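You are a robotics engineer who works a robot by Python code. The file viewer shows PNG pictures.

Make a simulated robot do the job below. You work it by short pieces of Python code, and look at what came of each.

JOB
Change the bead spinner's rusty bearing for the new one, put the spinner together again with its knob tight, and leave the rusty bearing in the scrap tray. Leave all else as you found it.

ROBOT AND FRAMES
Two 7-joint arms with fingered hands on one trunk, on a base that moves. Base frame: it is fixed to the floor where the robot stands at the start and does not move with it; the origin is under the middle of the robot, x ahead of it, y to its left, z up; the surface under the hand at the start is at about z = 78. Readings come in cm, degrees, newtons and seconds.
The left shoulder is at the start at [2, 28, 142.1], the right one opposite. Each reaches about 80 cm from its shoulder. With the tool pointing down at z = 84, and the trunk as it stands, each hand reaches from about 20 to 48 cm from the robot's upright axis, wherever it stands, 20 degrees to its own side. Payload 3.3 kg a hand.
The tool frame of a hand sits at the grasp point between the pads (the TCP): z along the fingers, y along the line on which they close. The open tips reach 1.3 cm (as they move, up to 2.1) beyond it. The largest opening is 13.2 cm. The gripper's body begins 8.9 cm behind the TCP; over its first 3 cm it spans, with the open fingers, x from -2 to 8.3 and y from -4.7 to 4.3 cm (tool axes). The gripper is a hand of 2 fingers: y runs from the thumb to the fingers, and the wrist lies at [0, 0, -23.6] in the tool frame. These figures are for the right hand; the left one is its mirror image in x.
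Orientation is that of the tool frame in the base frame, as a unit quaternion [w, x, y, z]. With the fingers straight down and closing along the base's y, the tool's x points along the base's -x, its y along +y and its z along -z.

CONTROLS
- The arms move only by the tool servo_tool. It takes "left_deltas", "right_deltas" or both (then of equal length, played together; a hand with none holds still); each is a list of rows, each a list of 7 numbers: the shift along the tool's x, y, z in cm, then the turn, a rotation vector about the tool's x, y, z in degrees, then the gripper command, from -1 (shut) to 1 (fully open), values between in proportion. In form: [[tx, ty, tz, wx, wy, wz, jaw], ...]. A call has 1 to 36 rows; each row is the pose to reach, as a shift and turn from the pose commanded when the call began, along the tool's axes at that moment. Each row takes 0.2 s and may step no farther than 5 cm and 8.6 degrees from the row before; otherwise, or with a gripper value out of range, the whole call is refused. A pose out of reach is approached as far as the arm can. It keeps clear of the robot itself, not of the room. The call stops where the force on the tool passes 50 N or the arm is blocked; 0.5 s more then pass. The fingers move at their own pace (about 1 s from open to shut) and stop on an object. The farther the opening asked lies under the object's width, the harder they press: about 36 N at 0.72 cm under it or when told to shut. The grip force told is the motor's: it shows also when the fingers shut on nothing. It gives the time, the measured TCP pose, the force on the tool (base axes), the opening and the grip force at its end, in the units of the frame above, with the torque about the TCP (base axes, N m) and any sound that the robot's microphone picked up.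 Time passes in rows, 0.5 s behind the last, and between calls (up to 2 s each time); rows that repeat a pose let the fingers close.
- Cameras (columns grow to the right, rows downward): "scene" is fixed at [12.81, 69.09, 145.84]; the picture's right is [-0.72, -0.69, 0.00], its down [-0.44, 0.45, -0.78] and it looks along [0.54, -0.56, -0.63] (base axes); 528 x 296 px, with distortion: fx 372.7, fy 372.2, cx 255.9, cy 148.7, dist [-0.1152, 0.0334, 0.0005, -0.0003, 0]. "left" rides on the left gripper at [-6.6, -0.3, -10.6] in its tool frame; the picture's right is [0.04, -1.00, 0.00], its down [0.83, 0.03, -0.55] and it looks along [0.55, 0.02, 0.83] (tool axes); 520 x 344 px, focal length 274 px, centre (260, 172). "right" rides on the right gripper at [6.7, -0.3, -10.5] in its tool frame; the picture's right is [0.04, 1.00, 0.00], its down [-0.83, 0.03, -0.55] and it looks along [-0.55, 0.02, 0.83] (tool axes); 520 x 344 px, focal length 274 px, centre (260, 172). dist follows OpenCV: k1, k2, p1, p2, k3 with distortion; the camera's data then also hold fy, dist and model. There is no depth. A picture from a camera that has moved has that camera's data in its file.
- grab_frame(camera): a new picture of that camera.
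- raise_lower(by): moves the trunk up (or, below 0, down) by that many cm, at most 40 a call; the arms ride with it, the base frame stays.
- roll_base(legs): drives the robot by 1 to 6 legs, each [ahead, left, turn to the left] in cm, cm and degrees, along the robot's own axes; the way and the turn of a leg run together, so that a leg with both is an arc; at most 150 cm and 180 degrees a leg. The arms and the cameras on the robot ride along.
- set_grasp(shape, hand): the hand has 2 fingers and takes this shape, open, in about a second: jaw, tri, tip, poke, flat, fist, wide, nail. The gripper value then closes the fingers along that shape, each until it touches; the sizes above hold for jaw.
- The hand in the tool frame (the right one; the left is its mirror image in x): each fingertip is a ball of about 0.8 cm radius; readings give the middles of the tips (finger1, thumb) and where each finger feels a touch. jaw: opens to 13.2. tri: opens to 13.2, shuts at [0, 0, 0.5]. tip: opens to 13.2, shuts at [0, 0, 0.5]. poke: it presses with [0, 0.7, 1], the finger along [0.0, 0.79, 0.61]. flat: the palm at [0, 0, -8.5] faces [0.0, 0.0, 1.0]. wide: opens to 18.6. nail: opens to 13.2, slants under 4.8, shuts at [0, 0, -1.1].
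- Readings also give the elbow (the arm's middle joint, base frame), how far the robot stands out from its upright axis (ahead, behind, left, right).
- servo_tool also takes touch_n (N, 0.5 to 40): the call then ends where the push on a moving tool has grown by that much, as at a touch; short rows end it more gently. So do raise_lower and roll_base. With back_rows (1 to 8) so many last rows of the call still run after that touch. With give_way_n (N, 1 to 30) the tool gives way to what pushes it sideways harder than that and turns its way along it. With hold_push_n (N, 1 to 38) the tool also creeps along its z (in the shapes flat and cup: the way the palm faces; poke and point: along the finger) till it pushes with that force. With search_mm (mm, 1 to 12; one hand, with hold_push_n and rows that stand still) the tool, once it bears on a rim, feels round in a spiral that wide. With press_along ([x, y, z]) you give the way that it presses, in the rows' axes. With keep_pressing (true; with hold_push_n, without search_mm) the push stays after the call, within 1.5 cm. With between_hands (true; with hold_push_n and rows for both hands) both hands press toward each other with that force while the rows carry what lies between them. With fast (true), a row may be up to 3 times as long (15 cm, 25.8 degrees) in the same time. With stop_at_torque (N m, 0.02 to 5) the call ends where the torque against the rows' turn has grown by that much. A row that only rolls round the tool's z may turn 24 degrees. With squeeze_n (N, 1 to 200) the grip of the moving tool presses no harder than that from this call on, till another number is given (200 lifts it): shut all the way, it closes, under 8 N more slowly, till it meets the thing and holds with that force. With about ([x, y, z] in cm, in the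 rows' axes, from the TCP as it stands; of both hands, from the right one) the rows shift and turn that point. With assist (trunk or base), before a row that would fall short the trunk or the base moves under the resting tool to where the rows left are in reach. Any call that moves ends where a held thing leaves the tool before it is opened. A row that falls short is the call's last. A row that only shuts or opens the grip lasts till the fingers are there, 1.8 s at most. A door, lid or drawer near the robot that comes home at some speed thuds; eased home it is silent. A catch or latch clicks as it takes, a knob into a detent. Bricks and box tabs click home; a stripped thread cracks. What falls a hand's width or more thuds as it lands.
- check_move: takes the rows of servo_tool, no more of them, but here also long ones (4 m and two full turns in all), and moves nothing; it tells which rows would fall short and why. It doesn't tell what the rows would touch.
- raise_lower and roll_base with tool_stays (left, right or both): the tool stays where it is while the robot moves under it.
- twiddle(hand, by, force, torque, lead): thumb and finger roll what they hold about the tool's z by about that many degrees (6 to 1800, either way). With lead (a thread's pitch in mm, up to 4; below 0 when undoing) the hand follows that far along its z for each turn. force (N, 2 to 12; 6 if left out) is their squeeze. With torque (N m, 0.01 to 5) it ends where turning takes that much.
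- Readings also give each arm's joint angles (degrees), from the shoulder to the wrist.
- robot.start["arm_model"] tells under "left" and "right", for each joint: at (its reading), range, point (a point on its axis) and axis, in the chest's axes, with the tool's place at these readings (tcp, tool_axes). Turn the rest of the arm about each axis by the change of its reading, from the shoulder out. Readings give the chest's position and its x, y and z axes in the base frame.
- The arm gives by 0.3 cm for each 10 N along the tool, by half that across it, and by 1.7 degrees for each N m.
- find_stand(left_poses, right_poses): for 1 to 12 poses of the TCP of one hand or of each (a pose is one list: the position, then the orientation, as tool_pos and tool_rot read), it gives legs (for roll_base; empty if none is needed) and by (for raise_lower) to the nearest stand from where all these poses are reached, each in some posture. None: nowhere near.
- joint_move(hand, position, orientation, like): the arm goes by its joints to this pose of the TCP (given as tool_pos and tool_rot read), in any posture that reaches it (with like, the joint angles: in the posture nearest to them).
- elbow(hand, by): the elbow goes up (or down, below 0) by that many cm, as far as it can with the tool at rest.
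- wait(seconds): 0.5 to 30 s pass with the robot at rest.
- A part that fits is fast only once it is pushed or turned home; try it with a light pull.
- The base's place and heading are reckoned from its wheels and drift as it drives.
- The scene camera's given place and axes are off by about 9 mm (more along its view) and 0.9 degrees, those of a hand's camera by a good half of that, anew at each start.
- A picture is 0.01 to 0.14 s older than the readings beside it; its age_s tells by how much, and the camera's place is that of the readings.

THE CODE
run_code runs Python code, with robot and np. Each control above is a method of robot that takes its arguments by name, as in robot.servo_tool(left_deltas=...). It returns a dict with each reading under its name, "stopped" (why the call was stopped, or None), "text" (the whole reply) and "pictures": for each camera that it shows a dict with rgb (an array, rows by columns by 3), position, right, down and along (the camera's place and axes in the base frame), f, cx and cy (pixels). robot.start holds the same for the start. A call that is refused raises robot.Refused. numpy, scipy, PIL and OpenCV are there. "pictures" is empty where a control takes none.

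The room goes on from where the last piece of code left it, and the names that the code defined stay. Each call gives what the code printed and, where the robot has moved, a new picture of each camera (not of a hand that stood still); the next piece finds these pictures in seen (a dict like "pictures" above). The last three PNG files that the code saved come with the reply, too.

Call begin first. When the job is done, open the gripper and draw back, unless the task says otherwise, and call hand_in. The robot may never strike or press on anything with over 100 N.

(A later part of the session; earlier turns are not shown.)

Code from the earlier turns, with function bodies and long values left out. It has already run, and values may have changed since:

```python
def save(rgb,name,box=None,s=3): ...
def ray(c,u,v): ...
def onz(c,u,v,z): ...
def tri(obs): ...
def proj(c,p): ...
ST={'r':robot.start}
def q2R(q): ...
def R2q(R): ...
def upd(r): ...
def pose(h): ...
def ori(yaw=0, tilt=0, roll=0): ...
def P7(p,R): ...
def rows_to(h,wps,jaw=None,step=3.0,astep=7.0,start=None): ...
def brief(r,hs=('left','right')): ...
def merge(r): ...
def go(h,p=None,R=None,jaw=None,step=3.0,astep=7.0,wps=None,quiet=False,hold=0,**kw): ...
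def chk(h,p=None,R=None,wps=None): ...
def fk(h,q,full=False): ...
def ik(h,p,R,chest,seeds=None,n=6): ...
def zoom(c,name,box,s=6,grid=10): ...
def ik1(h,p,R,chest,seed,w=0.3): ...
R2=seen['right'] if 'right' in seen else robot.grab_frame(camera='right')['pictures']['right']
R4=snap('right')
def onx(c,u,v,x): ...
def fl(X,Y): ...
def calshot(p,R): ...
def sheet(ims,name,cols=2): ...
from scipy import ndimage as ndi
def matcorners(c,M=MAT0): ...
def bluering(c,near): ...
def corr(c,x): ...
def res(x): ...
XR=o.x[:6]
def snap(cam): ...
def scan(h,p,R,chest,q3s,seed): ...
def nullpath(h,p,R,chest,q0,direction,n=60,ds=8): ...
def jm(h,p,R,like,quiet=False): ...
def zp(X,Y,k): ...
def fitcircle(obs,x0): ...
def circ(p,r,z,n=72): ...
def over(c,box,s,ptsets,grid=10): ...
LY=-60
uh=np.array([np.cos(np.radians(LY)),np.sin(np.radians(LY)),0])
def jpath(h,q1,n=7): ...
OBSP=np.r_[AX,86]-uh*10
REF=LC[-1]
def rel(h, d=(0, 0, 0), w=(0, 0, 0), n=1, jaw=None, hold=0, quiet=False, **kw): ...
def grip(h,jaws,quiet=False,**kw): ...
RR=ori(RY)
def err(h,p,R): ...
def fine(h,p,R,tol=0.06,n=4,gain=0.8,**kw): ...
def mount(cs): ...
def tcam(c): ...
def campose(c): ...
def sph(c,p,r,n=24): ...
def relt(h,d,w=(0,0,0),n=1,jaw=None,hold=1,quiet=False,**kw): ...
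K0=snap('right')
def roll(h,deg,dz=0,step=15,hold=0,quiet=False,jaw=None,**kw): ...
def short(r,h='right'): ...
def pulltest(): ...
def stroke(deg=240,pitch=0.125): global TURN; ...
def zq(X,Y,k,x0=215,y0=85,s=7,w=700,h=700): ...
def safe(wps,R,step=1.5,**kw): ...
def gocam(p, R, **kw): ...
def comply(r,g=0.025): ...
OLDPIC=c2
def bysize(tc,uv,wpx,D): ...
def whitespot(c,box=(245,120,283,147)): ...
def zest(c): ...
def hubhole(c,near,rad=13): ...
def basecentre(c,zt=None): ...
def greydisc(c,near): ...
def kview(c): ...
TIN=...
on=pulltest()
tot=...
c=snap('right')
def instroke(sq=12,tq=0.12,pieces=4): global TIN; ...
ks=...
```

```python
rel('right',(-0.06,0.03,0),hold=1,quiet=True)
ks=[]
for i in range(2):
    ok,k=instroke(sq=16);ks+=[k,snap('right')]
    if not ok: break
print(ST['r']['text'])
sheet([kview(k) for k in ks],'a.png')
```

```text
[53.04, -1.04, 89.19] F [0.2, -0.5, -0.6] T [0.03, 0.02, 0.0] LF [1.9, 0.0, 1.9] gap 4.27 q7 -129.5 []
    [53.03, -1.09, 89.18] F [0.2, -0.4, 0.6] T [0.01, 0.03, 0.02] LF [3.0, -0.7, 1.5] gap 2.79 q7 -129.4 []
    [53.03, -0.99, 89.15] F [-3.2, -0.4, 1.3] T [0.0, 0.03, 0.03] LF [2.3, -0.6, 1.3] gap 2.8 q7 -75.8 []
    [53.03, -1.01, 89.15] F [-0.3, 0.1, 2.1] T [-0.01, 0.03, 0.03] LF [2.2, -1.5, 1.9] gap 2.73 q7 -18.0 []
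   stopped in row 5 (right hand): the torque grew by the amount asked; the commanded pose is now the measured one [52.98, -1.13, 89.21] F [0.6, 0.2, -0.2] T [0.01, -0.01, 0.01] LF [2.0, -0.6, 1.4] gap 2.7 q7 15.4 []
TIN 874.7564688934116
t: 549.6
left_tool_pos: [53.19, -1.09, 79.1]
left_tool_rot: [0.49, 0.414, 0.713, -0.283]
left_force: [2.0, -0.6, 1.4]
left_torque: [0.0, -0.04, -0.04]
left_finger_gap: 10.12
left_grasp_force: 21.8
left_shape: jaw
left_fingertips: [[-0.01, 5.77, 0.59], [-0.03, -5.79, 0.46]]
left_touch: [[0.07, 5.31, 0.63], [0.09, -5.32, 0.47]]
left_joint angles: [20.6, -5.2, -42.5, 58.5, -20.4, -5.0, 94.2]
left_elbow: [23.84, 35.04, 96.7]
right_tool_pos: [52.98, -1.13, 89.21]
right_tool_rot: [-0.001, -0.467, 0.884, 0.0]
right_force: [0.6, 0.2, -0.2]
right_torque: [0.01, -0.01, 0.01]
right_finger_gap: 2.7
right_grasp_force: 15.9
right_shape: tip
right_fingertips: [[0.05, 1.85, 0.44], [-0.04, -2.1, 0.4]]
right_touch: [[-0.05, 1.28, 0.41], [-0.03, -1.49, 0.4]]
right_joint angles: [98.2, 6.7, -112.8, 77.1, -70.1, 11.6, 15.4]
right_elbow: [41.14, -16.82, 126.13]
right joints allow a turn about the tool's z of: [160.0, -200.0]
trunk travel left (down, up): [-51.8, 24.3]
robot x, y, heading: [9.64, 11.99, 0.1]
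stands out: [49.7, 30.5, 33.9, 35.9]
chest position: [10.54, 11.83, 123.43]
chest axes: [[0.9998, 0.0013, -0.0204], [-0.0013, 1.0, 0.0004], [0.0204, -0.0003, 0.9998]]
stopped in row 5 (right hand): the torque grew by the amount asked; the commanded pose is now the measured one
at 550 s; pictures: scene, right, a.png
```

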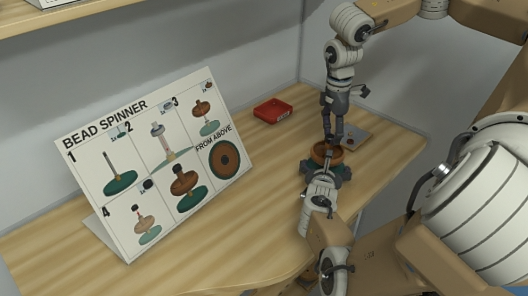

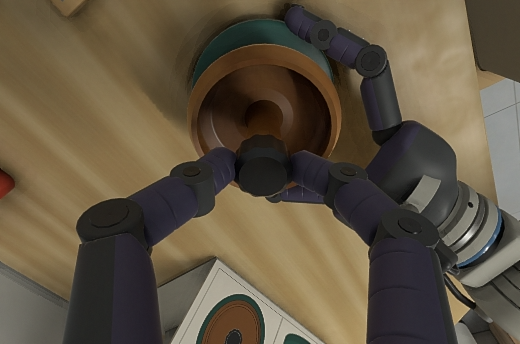

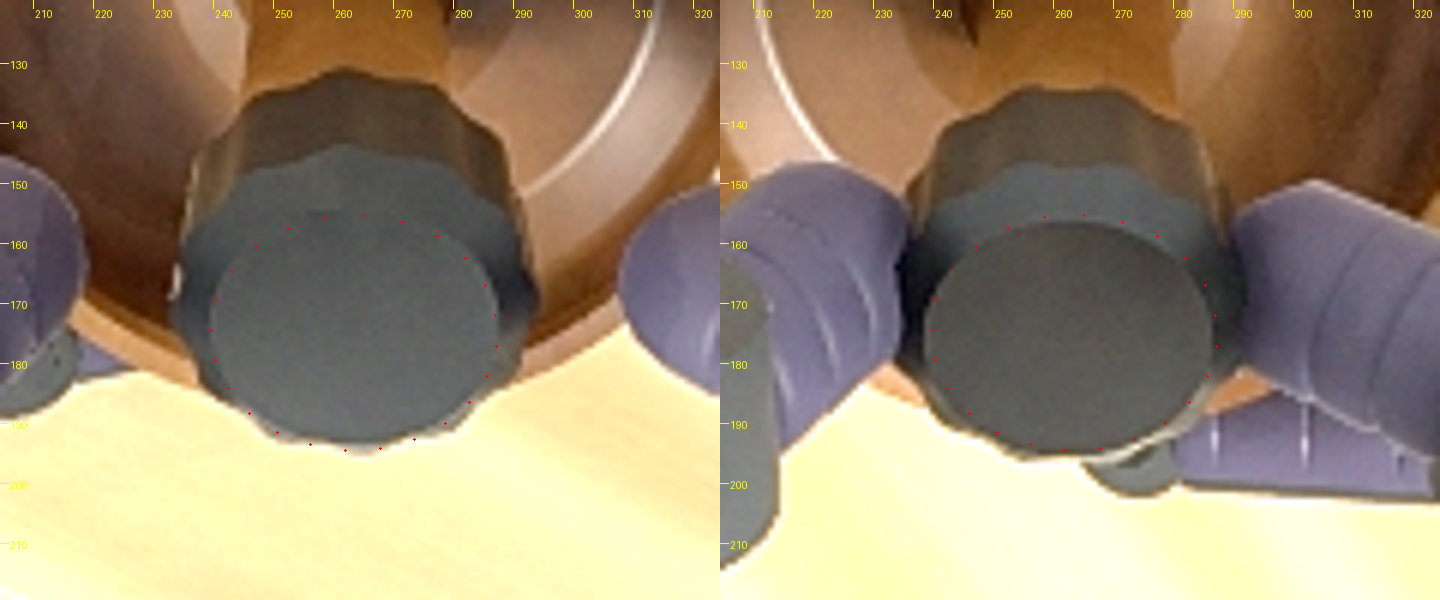

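```python
def flute(c,zc=-0.15):
    # phase (deg) of the 12 ridges in the tool frame, from shading of the chamfer and outline
    tc=tcam(c);g=c['rgb'].astype(float);s=(g[...,0]-g[...,2])
    a=np.radians(np.arange(-40,40.1,1));rr=[]
    for t in a:
        r_=np.arange(1.0,1.8,0.01);uv=proj(tc,np.c_[r_*np.cos(t),-0.08+r_*np.sin(t),np.full(len(r_),1.05)])
        v=ndi.map_coordinates(s,[uv[:,1],uv[:,0]],order=1);th=(np.median(v[:10])+np.median(v[-10:]))/2;rr.append(r_[np.argmax(v>th)])
    rr=np.array(rr);A=np.c_[np.ones(len(a)),a,a*a,np.cos(12*a),np.sin(12*a)];x=np.linalg.lstsq(A,rr,rcond=None)[0]
    return round(np.degrees(np.arctan2(x[4],x[3]))/12,1),round(float(np.hypot(x[3],x[4])),3)
def yaw_of(R): y=R.apply([0,1,0]);return np.degrees(np.arctan2(-y[0],y[1]))
def wphase(c): f=flute(c);return round((yaw_of(c['pose'][1])-f[0])%30,1),f
print('orig',wphase(K0),'now',wphase(ks[-1]))
short(grip('right',[-1,-1,-1],squeeze_n=26,quiet=True))
kk=[]
for i in range(8):
    r=roll('right',3,step=3,hold=4,quiet=True);c=snap('right');kk.append(c)
    print(round(yaw_of(pose('right')[1]),1),r['right_torque'],r['left_torque'],r['right_force'],r['right_finger_gap'],wphase(c),[l for l in r['text'].split('\n') if 'sound' in l])
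    if r['right_torque'][2]>0.2 or np.linalg.norm(r['right_force'][:2])>7: break
sheet([kview(k) for k in (kk[0],kk[-1])],'a.png')
```

```text
orig (np.float64(29.2), (np.float64(1.2), 0.038)) now (np.float64(14.8), (np.float64(10.9), 0.041))
    [53.0, -1.14, 89.2] F [0.2, 1.0, -0.4] T [0.02, -0.01, -0.01] LF [2.5, -0.7, 2.3] gap 2.6 q7 15.5 []
52.9 [0.03, -0.03, 0.16] [-0.01, -0.01, -0.04] [-3.3, -1.5, 0.0] 2.6 (np.float64(13.7), (np.float64(9.2), 0.041)) []
49.9 [0.0, -0.03, 0.33] [0.0, -0.01, -0.02] [0.0, -0.7, -0.1] 2.6 (np.float64(13.2), (np.float64(6.7), 0.037)) []
at 553 s; pictures: scene, right, a.png
```

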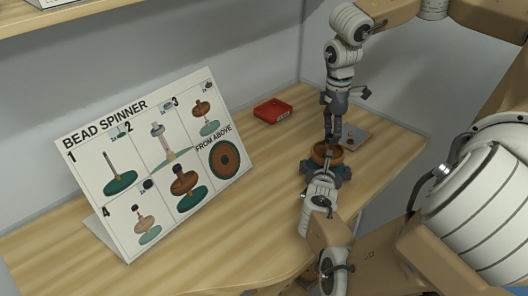

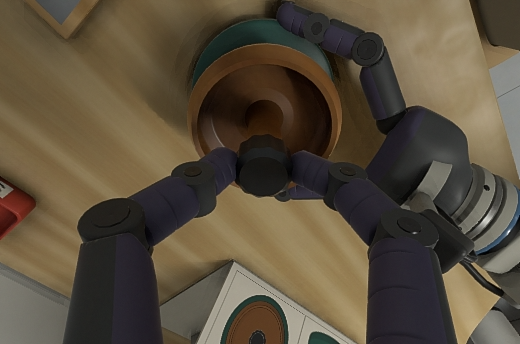

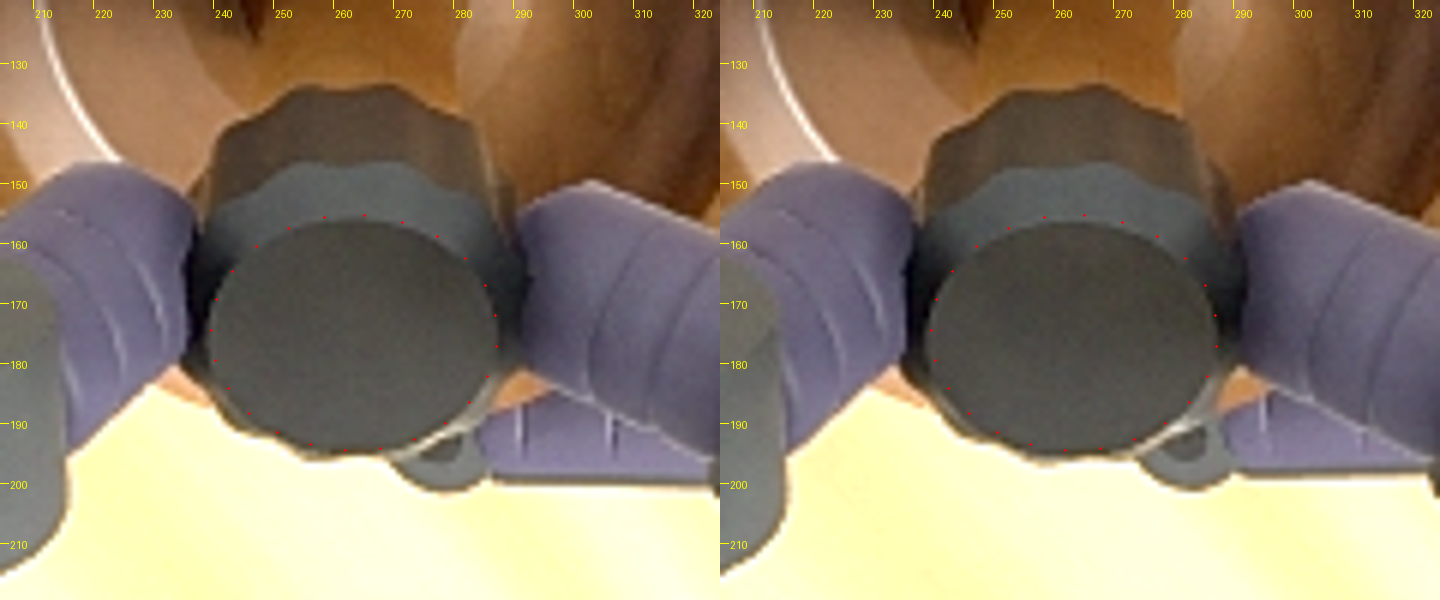

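```python
short(roll('right',-4,step=2,hold=2,quiet=True))
short(grip('right',[-0.62,-0.55,-0.45,-0.35,-0.35],quiet=True))
c=snap('right');print(wphase(c))
rel('right',(0,0,6),n=5,touch_n=4,quiet=True)
for j in (0.58,0.64,0.7,0.8,1.0): r=grip('left',[j,j],quiet=True)
rel('left',(0,0,0.3),n=2,quiet=True)
r=rel('left',-uh*9+[0,0,1],n=9,touch_n=4,quiet=True)
r=go('left',OBSP,ori(LY,95),touch_n=8,hold=1)
l=snap('left');LOBS2=l
sheet([zoom(k,None,(215,30,310,140),8) for k in (REF,l)],'a.png')
```

```text
[53.0, -1.11, 89.19] F [-0.4, -2.6, 0.2] T [-0.03, 0.0, 0.08] LF [2.2, 0.2, 1.2] gap 2.6 q7 17.1 []
    [52.93, -1.0, 89.21] F [0.1, -0.1, 0.5] T [0.02, -0.04, -0.01] LF [2.7, -1.4, 1.6] gap 4.19 q7 17.3 []
(np.float64(15.3), (np.float64(8.2), 0.041))
t 570.4 stopped: None
  left [48.36, 7.27, 85.87] z [0.499, -0.862, 0.087] y [0.866, 0.501, 0.001] F [-0.3, 0.3, 0.3] T [-0.01, 0.0, 0.0] gap 13.22 gf 0.1
    q [7.2, 8.3, -36.2, 72.0, -25.5, 25.6, 91.6] elbow [17.47, 42.31, 94.95] tips [[0.04, 7.46, 0.57], [0.02, -7.54, 0.49]]
   > left joints allow a turn about the tool's z of: [340.0, -110.0]
at 570 s; pictures: scene, right, left, a.png
```

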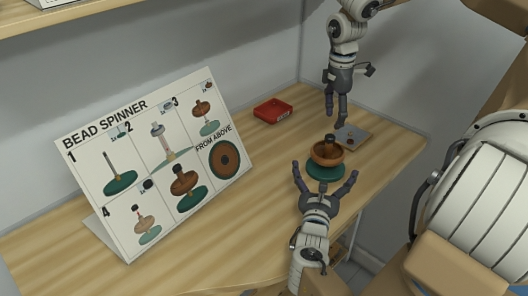

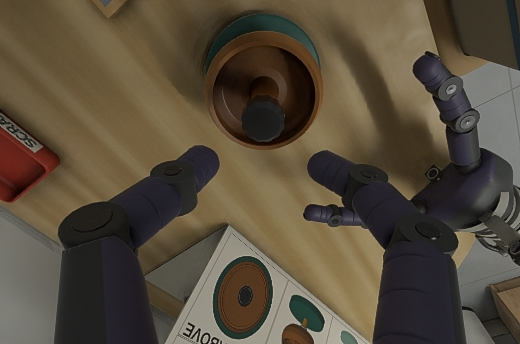

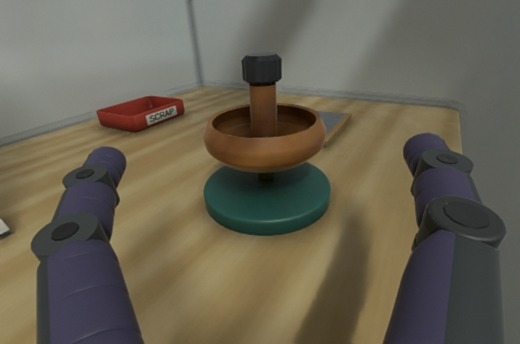

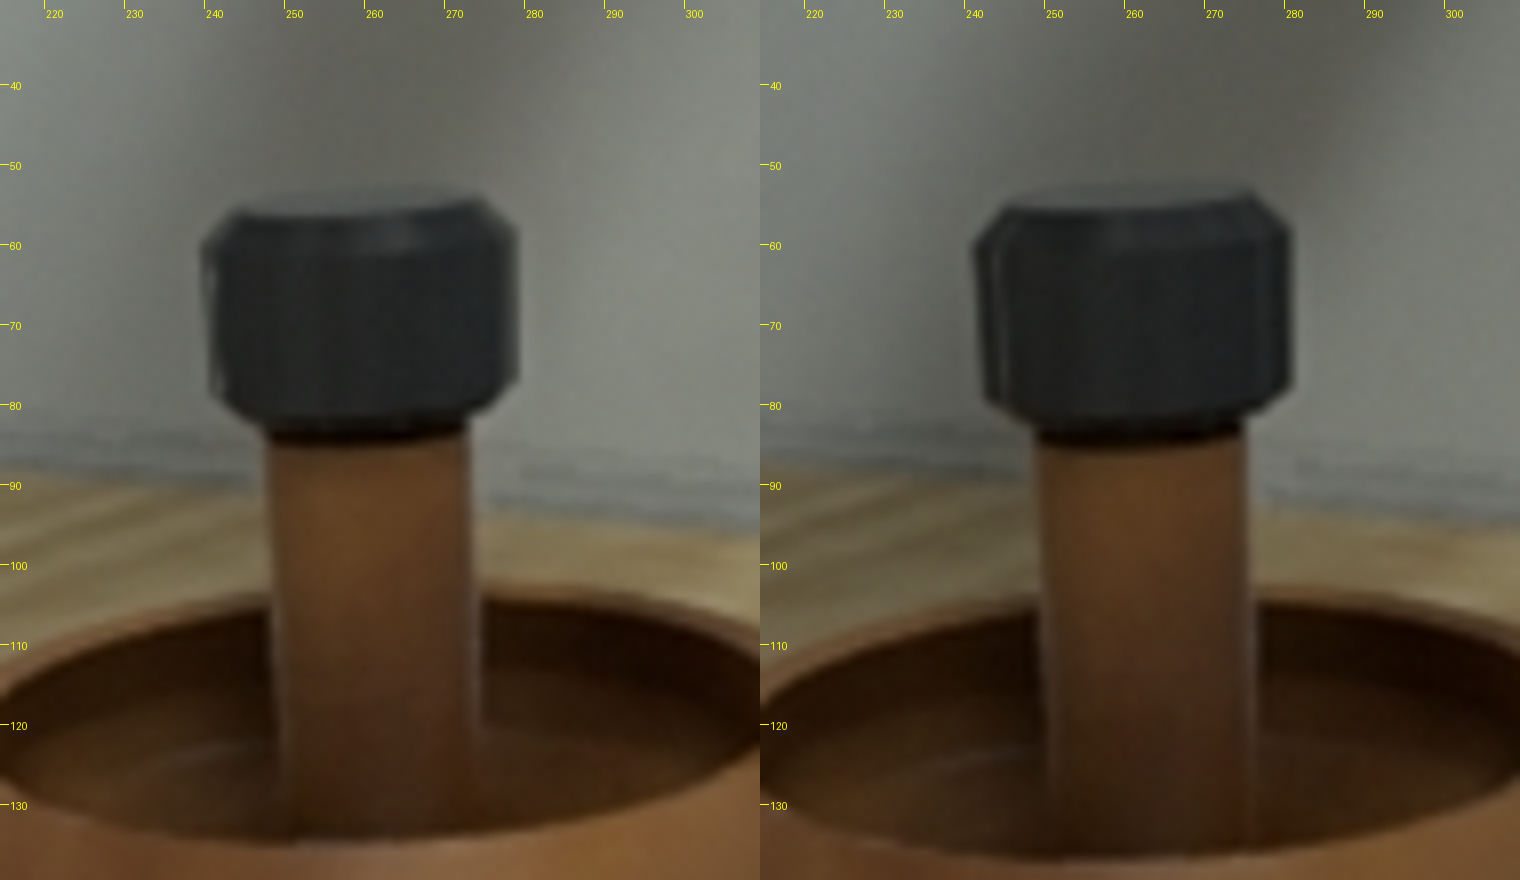

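```python
go('left',[43,20,97],ori(LY,75),touch_n=8)
ch=np.array(ST['r']['chest position'])
R2c=corr(R2,XR);R4c=corr(R4,XR)
print('tray label',tri([(R2c,235,285.5),(R4c,180.3,12)]),tri([(R2c,273.5,286.5),(R4c,223.5,22.5)]))
for z in (80.5,):
    print([onz(R2c,*p,z).round(1).tolist() for p in ((219.8,288),(289,290),(284.5,320),(220.8,318))])
print('rim',tri([(R2c,222,289),(R4c,163,12.5)]),tri([(R2c,283,319),(R4c,226,60)]))
seed=[95,22,-130,70,-55,12,-130]
for p,t,cz in (([54.4,-16,80.2],0,123.4),([54.4,-16,90],0,123.4),([62,-15,92],15,123.4),([70,-14,92],35,123.4),([70,-14,92],35,113),([78,-13,88],48,113),([82.5,-12,85],48,113),([82.5,-12,80.6],48,113),([82.5,-12,80.6],48,109),([82.5,-12,80.6],42,109)):
    s=ik1('right',p,ori(0,t,180),np.array([ch[0],ch[1],cz]),seed);seed=s[2];print(p,t,cz,s)
```

```text
t 578.4 stopped: None
  left [43.3, 20.3, 97.1] z [0.486, -0.836, -0.254] y [0.865, 0.501, 0.006] F [0.3, 0.0, 0.6] T [-0.01, 0.0, -0.04] gap 13.22 gf 0.0
    q [-4.1, 39.2, -19.8, 131.6, -35.2, -12.7, 130.0] elbow [12.57, 57.45, 100.18] tips [[0.04, 7.46, 0.57], [0.02, -7.54, 0.49]]
   > left joints allow a turn about the tool's z of: [300.0, -40.0]
tray label (array([ 80.59, -14.78,  78.62]), [0.39, 0.39]) (array([80.05, -8.4 , 78.83]), [0.38, 0.38])
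[[78.7, -16.7, 80.5], [78.5, -5.8, 80.5], [87.5, -5.5, 80.5], [87.7, -16.7, 80.5]]
rim (array([ 81.4 , -17.06,  78.84]), [0.51, 0.51]) (array([88.27, -6.07, 79.77]), [0.46, 0.46])
[54.4, -16, 80.2] 0 123.4 (0.0, 23, [86.0, 25.0, -118.0, 70.0, -61.0, 6.0, -132.0], [39.0, -26.0, 120.0])
[54.4, -16, 90] 0 123.4 (0.0, 18, [102.0, 27.0, -121.0, 82.0, -66.0, 14.0, -125.0], [39.0, -27.0, 128.0])
[62, -15, 92] 15 123.4 (0.0, 22, [100.0, 27.0, -116.0, 78.0, -62.0, 1.0, -127.0], [39.0, -27.0, 127.0])
[70, -14, 92] 35 123.4 (0.0, 36, [92.0, 28.0, -110.0, 77.0, -48.0, -20.0, -134.0], [39.0, -27.0, 124.0])
[70, -14, 92] 35 113 (0.0, 24, [106.0, 29.0, -109.0, 80.0, -60.0, -12.0, -129.0], [38.0, -28.0, 120.0])
[78, -13, 88] 48 113 (0.0, 33, [95.0, 23.0, -113.0, 65.0, -37.0, -20.0, -139.0], [40.0, -25.0, 115.0])
[82.5, -12, 85] 48 113 (0.0, 28, [88.0, 8.0, -118.0, 34.0, -31.0, -5.0, -144.0], [41.0, -18.0, 111.0])
[82.5, -12, 80.6] 48 113 (0.0, 18, [80.0, 2.0, -123.0, 20.0, -26.0, 0.0, -143.0], [41.0, -15.0, 107.0])
[82.5, -12, 80.6] 48 109 (0.0, 28, [87.0, 8.0, -119.0, 33.0, -30.0, -5.0, -143.0], [41.0, -17.0, 106.0])
[82.5, -12, 80.6] 42 109 (0.2, 0, [86.0, -3.0, -147.0, 15.0, -26.0, 21.0, -123.0], [41.0, -13.0, 105.0])
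at 578 s; pictures: scene, left
```

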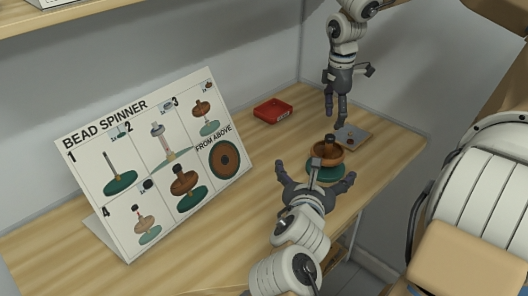

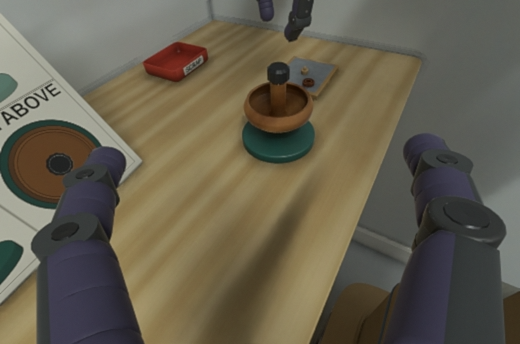

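```python
OB=onz(OLDPIC,190+(1111-750)/5-.5,40+488/5-.5,79.7);print(OB)
go('right',[54,-9,97],RR,quiet=True)
r=merge(robot.set_grasp(shape='nail',hand='right'));brief(r,('right',))
grip('right',[-0.5,-0.5,-0.5],squeeze_n=5)
safe([[*OB[:2],90],[*OB[:2],83]],RR,touch_n=4)
c=snap('right');tc=tcam(c);tips=ST['r']['right_fingertips'];print(tips,zest(c))
over(tc,(190,90,340,230),6,[circ([0,-0.05],1.1,zest(c)-79.7,24),sph(tc,tips[0],.8),sph(tc,tips[1],.8)]).save('a.png')
```

```text
[ 54.21 -15.79  79.7 ]
t 581.9 stopped: None
  right [53.94, -9.04, 97.03] z [0.002, 0.003, -1.0] y [-0.867, -0.498, -0.003] F [-0.4, 0.8, -0.3] T [-0.01, 0.03, 0.02] gap 13.1 gf 0.0
    q [116.1, 17.3, -125.6, 88.4, -62.7, 24.3, -50.2] elbow [38.67, -22.31, 134.2] tips [[0.04, 7.29, 0.62], [0.02, -7.34, 0.48]]
t 584.4 stopped: None
  right [53.94, -9.04, 97.03] z [0.002, 0.003, -1.0] y [-0.867, -0.498, -0.003] F [-0.3, -0.6, -0.6] T [0.01, 0.01, 0.01] gap 3.35 gf 0.1
    q [116.1, 17.3, -125.6, 88.5, -62.7, 24.3, -50.2] elbow [38.67, -22.31, 134.2] tips [[0.01, 2.46, -1.03], [0.02, -2.53, -1.18]]
   > right joints allow a turn about the tool's z of: [230.0, -130.0]
 [54.27, -15.86, 89.95] [105.2, 26.8, -125.6, 85.5, -61.6, 14.6, -61.4] [38.47, -27.1, 128.94] out 46.7 F [-0.2, -0.7, 0.4] False
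  elbow [38.52, -24.97, 131.48] [112.4, 21.8, -140.5, 88.4, -48.1, 20.6, -54.3]
 [54.23, -15.9, 82.98] [94.4, 25.2, -125.0, 78.1, -57.5, 9.4, -65.0] [39.76, -26.19, 123.42] out 45.9 F [-0.2, 0.7, -0.6] False
[[0.01, 2.46, -1.03], [0.02, -2.53, -1.18]] 82.93654558731629
at 593 s; pictures: scene, right, a.png
```

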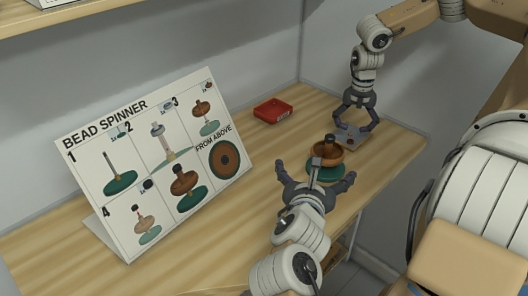

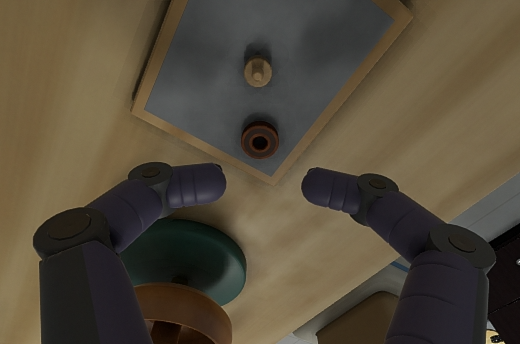

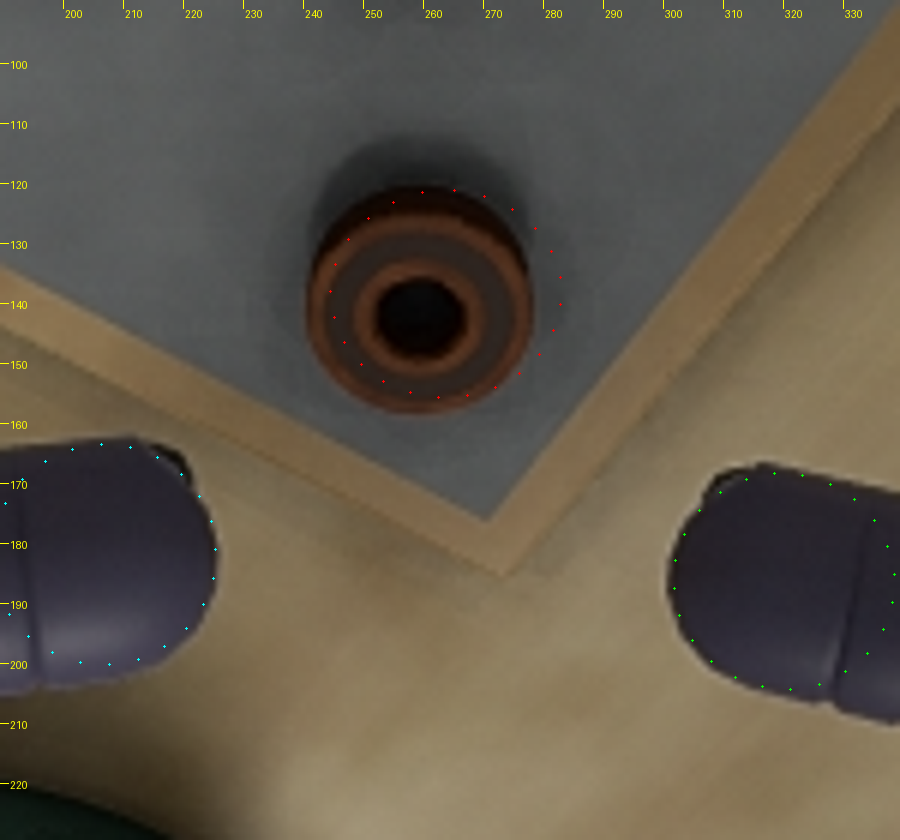

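```python
e=onz(tc,259.6,142.4,zest(c)-79.7);print(e)
relt('right',(e[0],e[1]+0.04,zest(c)-79.5),n=7,hold=2,touch_n=3)
c=snap('right');tc=tcam(c);print(zest(c))
over(tc,(190,110,340,230),6,[circ([0,-0.04],1.1,zest(c)-79.7,24)]).save('a.png')
```

```text
[-0.22 -0.28  3.24]
t 595.0 stopped: None
  right [54.23, -15.72, 79.39] z [-0.001, -0.002, -1.0] y [-0.867, -0.498, 0.002] F [0.8, -0.5, -0.8] T [-0.01, -0.01, 0.02] gap 3.36 gf 0.1
    q [89.3, 22.9, -125.9, 73.1, -54.2, 8.4, -66.4] elbow [39.83, -25.15, 121.2] tips [[0.01, 2.46, -1.03], [0.02, -2.53, -1.18]]
   > right joints allow a turn about the tool's z of: [260.0, -110.0]
79.42609459900919
at 595 s; pictures: scene, right, a.png
```

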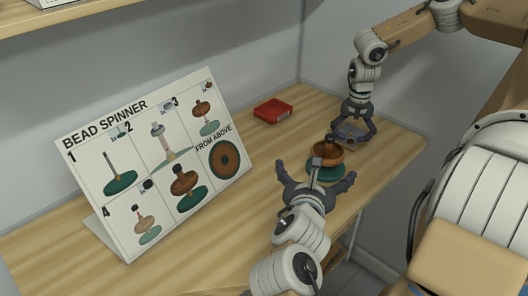

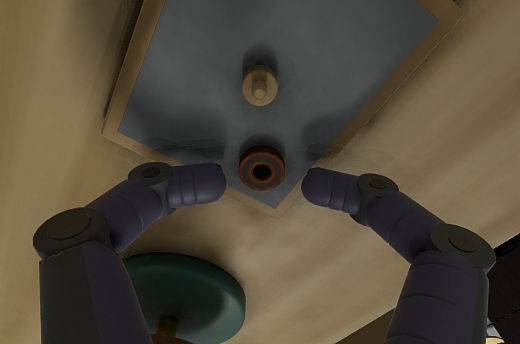

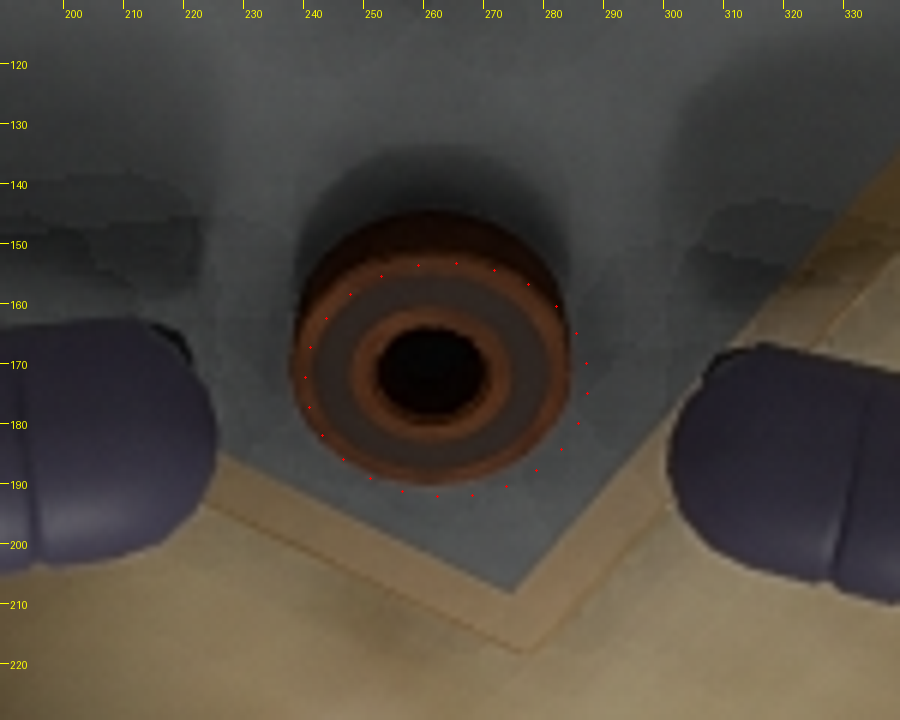

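```python
relt('right',(0.08,-0.11,0),hold=1,quiet=True)
r=relt('right',(0,0,1.4),n=12,hold=0,touch_n=3);
c0=snap('right')
r=grip('right',[-1]*5,squeeze_n=5,hold_push_n=3)
c1=snap('right')
r=relt('right',(0,0,-2.4),n=3,hold=2)
c2=snap('right')
def bright(c): k=dict(c);k['rgb']=(255*np.clip(c['rgb']/150.,0,1)**0.8).astype(np.uint8);return k
sheet([zoom(bright(k),None,(200,120,330,230),5) for k in (c0,c1,c2)],'a.png',3)
```

```text
t 598.4 stopped: stopped in row 11 (right hand): the force on the tool changed by as much as was asked; the commanded pose now lies on the row's line, as far along as the tool got
  right [54.29, -15.65, 78.75] z [0.002, -0.001, -1.0] y [-0.867, -0.498, -0.001] F [-0.2, -0.3, 2.2] T [0.0, -0.01, 0.0] gap 3.32 gf 0.1
    q [87.9, 22.1, -126.2, 71.0, -53.4, 8.5, -67.2] elbow [40.03, -24.93, 120.59] tips [[0.01, 2.46, -1.03], [0.02, -2.53, -1.18]]
   > right_touch: [[-0.08, 2.02, -0.27], [-0.01, -2.47, -0.24]]
   > right joints allow a turn about the tool's z of: [260.0, -110.0]
   > stopped in row 11 (right hand): the force on the tool changed by as much as was asked; the commanded pose now lies on the row's line, as far along as the tool got
t 600.9 stopped: None
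  right [54.32, -15.41, 78.5] z [-0.001, -0.002, -1.0] y [-0.867, -0.498, 0.002] F [-0.5, -0.4, 4.8] T [0.02, 0.0, 0.01] gap 1.73 gf 5.6
    q [87.8, 21.8, -126.2, 70.5, -53.4, 8.7, -67.3] elbow [39.78, -24.77, 120.72] tips [[-0.03, 1.51, -1.02], [0.01, -1.97, -1.17]]
   > right_touch: [[-0.14, 1.06, -0.7], [-0.15, -1.26, -1.0]]
   > right joints allow a turn about the tool's z of: [260.0, -110.0]
t 601.9 stopped: None
  right [54.41, -15.69, 80.89] z [-0.001, -0.002, -1.0] y [-0.867, -0.498, 0.002] F [0.3, -0.3, -0.5] T [0.03, 0.03, 0.04] gap 1.57 gf 2.7
    q [91.1, 23.5, -125.1, 74.5, -55.9, 8.7, -66.1] elbow [39.77, -25.42, 122.39] tips [[-0.03, 1.51, -1.02], [-0.07, -1.78, -1.12]]
   > right_touch: [[-0.24, 0.86, -0.56], [-0.17, -1.34, -0.36]]
   > right joints allow a turn about the tool's z of: [260.0, -110.0]
at 602 s; pictures: scene, right, a.png
```

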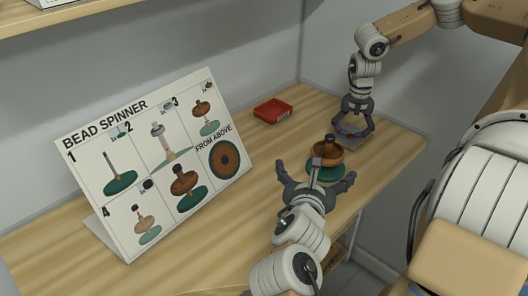

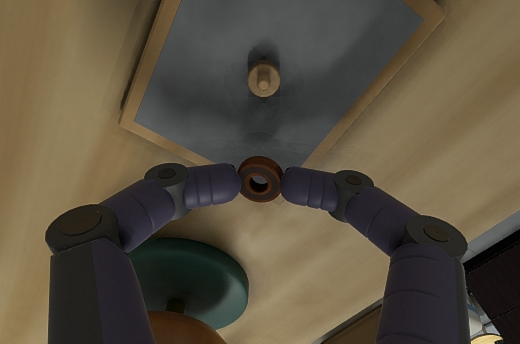

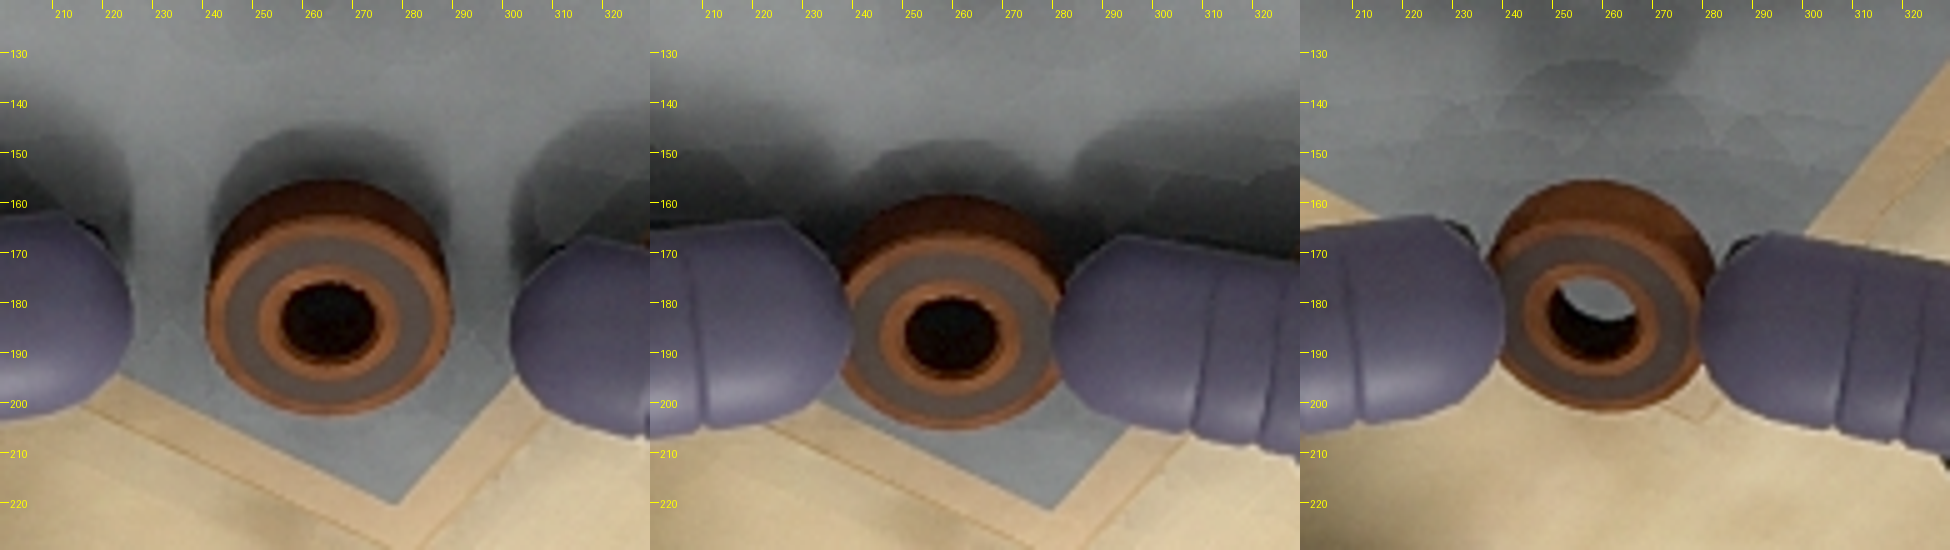

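```python
cs=[c2]
for i in range(2):
    r=merge(robot.wait(seconds=4));print(r['right_finger_gap'],r['right_grasp_force'],r.get('right_touch'),r['stopped']);cs.append(snap('right'))
sheet([zoom(bright(k),None,(200,120,330,230),5) for k in cs],'a.png',3)
```

```text
1.53 5.2 [[-0.21, 0.92, -0.48], [-0.17, -1.24, -0.34]] None
1.53 4.4 [[-0.19, 0.86, -0.54], [-0.2, -1.3, -0.38]] None
at 610 s; pictures: scene, a.png
```

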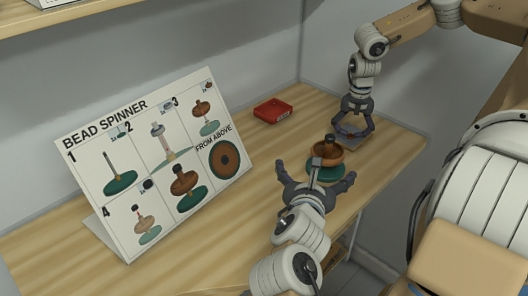

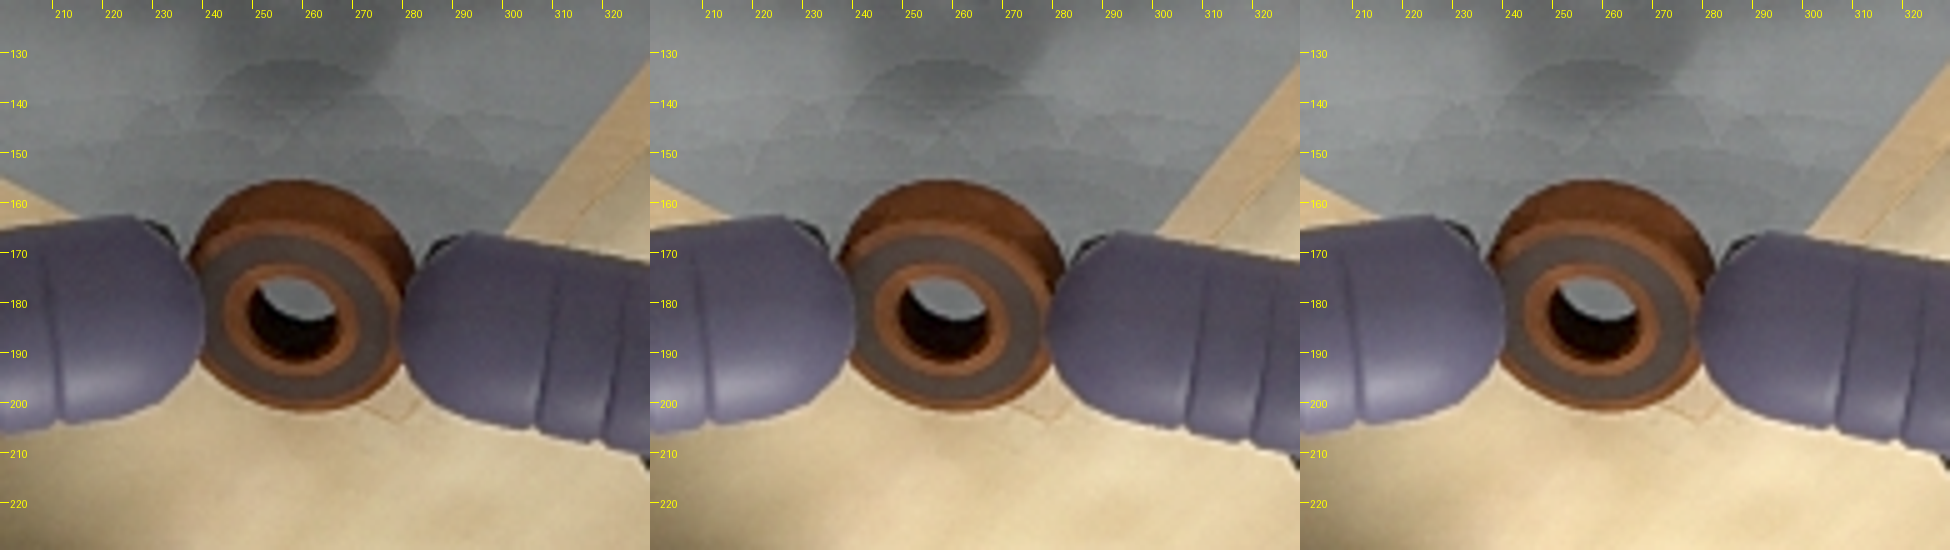

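```python
def st(r): print(r['stopped'] or '',r['right_tool_pos'],r['right_joint angles'],r['right_elbow'],'out',r['stands out'][3],'gap',r['right_finger_gap'],r['right_grasp_force'],'short' in r['text'],r['chest position'])
for p,R in (([55,-15.5,84],RR),([60,-14,84],ori(150)),([64,-13,84],ori(0,10,180)),([70,-12.5,84.5],ori(0,25,180))):
    r=go('right',p,R,step=1.2,astep=5,quiet=True,touch_n=6);st(r)
    if r['stopped'] or 'short' in r['text']: print(r['text']);break
```

```text
[54.94, -15.45, 83.86] [94.9, 24.0, -123.9, 76.4, -59.1, 10.6, -65.5] [40.02, -25.59, 124.27] out 45.3 gap 1.53 5.0 False [10.51, 11.91, 123.63]
 [59.99, -13.91, 84.07] [91.4, 12.0, -126.6, 51.5, -60.1, 21.9, -104.6] [41.02, -19.67, 122.56] out 39.4 gap 1.53 5.1 False [10.42, 12.02, 123.94]
 [64.02, -12.98, 83.93] [91.3, 13.3, -124.9, 54.7, -53.4, 11.9, -131.9] [41.02, -20.24, 122.32] out 40.1 gap 1.53 5.1 False [10.61, 12.07, 123.73]
 [70.04, -12.54, 84.47] [89.3, 14.5, -124.5, 55.2, -42.4, -0.5, -131.4] [41.16, -20.79, 121.58] out 40.6 gap 1.53 5.4 False [10.62, 12.07, 123.73]
at 620 s; pictures: scene, right
```

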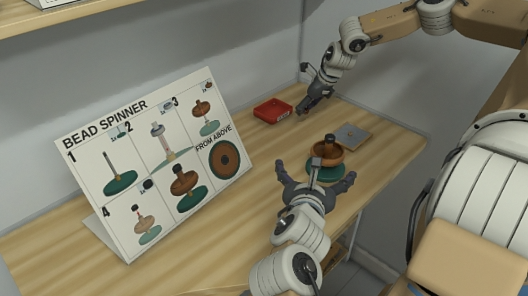

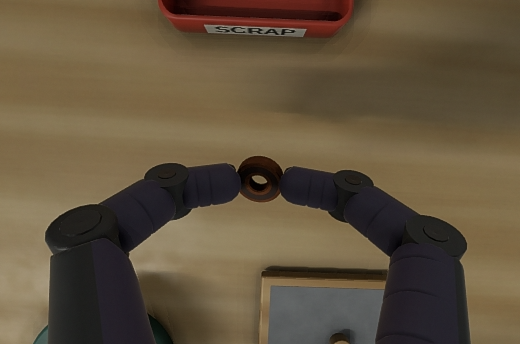

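```python
T0=snap('right')
r=go('right',[76,-12,85.5],ori(0,38,180),step=1.2,astep=5,quiet=True,touch_n=6);st(r)
T1=snap('right')
for i in range(3):
    r=merge(robot.raise_lower(by=-4,tool_stays='right',touch_n=8));st(r);print('   left',r['left_tool_pos'],r['left_elbow'],r['left_force'])
    if r['stopped'] or r['stands out'][3]>45.5: break
T2=snap('right')
sheet([zoom(k,None,(140,0,390,200),4,20) for k in (T0,T2)],'a.png')
```

```text
[75.95, -12.14, 85.62] [85.6, 11.9, -125.8, 48.2, -30.7, -8.5, -133.6] [40.99, -19.7, 119.55] out 39.3 gap 1.53 4.9 False [10.62, 12.07, 123.73]
 [75.94, -12.16, 85.66] [91.3, 15.3, -122.6, 55.6, -35.6, -10.6, -133.3] [40.94, -21.66, 118.39] out 41.0 gap 1.53 4.6 False [10.65, 12.11, 119.97]
   left [43.3, 20.22, 93.13] [12.98, 58.14, 96.62] [-0.4, 0.2, -0.1]
 [75.9, -12.09, 85.61] [97.7, 17.6, -120.4, 61.5, -40.9, -10.8, -131.9] [40.97, -22.41, 117.21] out 42.1 gap 1.53 4.9 False [11.02, 12.01, 115.72]
   left [43.4, 20.1, 89.2] [12.93, 58.34, 92.95] [0.3, -0.4, -1.0]
 [75.87, -12.07, 85.61] [103.6, 19.1, -118.9, 65.4, -45.4, -9.9, -130.5] [41.18, -23.44, 115.51] out 42.8 gap 1.52 4.6 False [11.13, 11.94, 111.89]
   left [43.37, 20.08, 85.09] [12.77, 58.5, 89.36] [-0.8, -0.4, -0.2]
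at 632 s; pictures: scene, right, left, a.png
```

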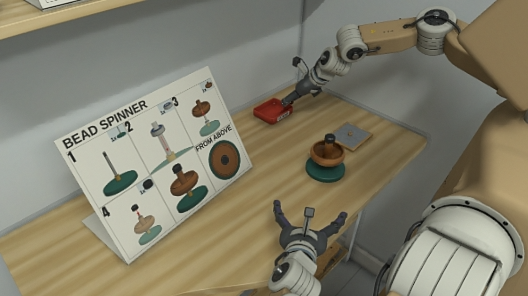

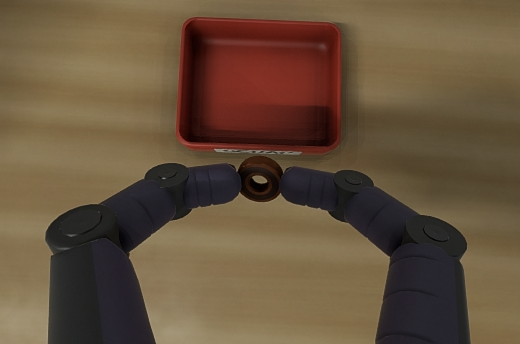

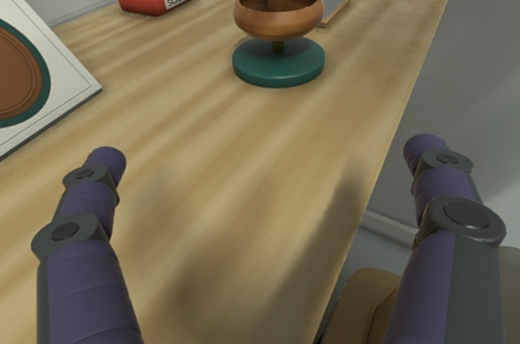

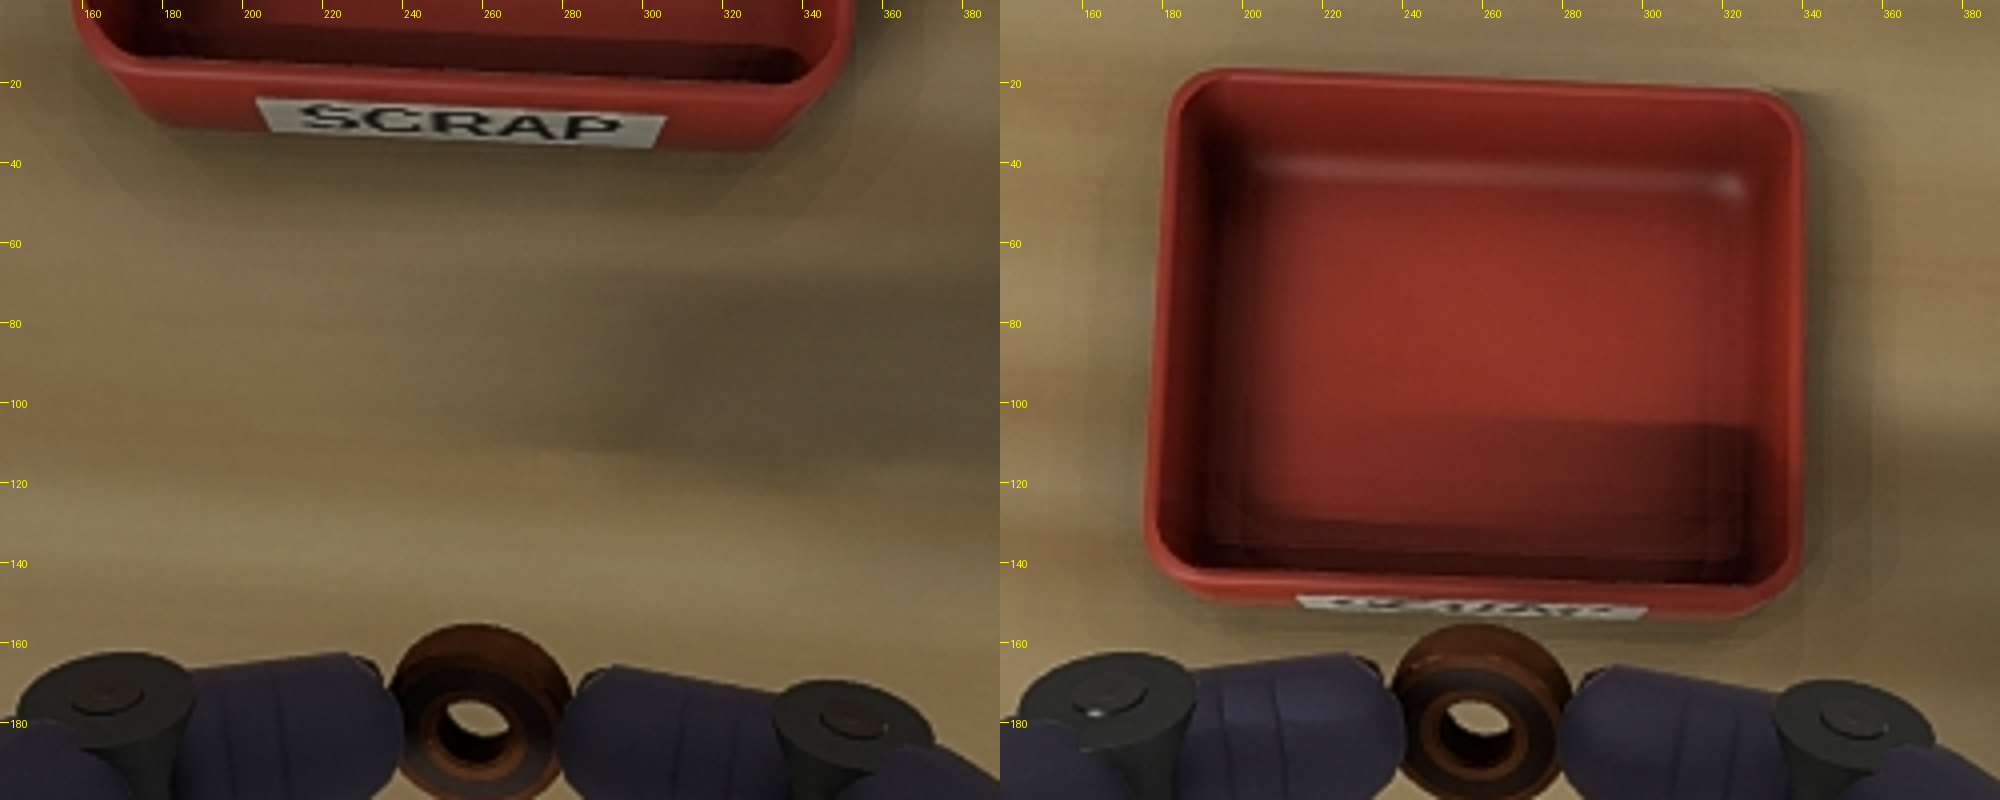

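```python
print(tri([(T0,203.7,23.8),(T2,213.7,148.3)]),tri([(T0,306.3,28.7),(T2,301.2,151.3)]))
print('front rim',tri([(T0,255,18.7),(T2,257.5,144.6)]))
for z in (80.4,80.9): print([onz(T2,*p,z).round(1).tolist() for p in ((258,144.6),(260,20),(179.5,82),(339,85))])
ZR=80.7
pf,pb,pl,pr=[onz(T2,*p,ZR) for p in ((258,144.6),(260,20),(179.5,82),(339,85))]
TC=np.array([(pf[0]+pb[0])/2,(pl[1]+pr[1])/2]);print(TC)
RT=ori(0,46,180);zt_=RT.apply([0,0,1])
def tcp_for(b): return np.array(b)+0.55*zt_+np.array([0,0.2*np.sign(RT.apply([0,1,0])[1]),0])
chk('right',wps=[(tcp_for([*TC,85]),RT),(tcp_for([*TC,80.3]),RT)])
r=go('right',tcp_for([*TC,84.5]),RT,step=1.0,astep=4,quiet=True,touch_n=4);st(r)
T3=snap('right');zoom(T3,'a.png',(100,40,420,300),4,20)
```

```text
(array([78.09, -8.84, 79.33]), [0.02, 0.02]) (array([ 78.26, -15.09,  79.21]), [0.02, 0.02])
front rim (array([ 78.5 , -11.92,  79.56]), [0.0, 0.0])
[[78.3, -11.9, 80.4], [87.1, -11.6, 80.4], [82.3, -6.4, 80.4], [82.8, -17.3, 80.4]]
[[78.3, -11.9, 80.9], [86.8, -11.6, 80.9], [82.1, -6.6, 80.9], [82.6, -17.1, 80.9]]
[ 82.59 -11.85]
every row is in reach
right fingertips at the last pose, as now bent (base frame): [[82.3, -13.5, 80.7], [82.3, -10.3, 80.7]]
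 [83.12, -12.18, 84.07] [93.5, 7.6, -122.8, 35.1, -32.6, -2.0, -139.3] [42.35, -17.6, 110.6] out 36.8 gap 1.52 4.7 False [11.15, 11.97, 111.89]
at 635 s; pictures: scene, right, a.png
```

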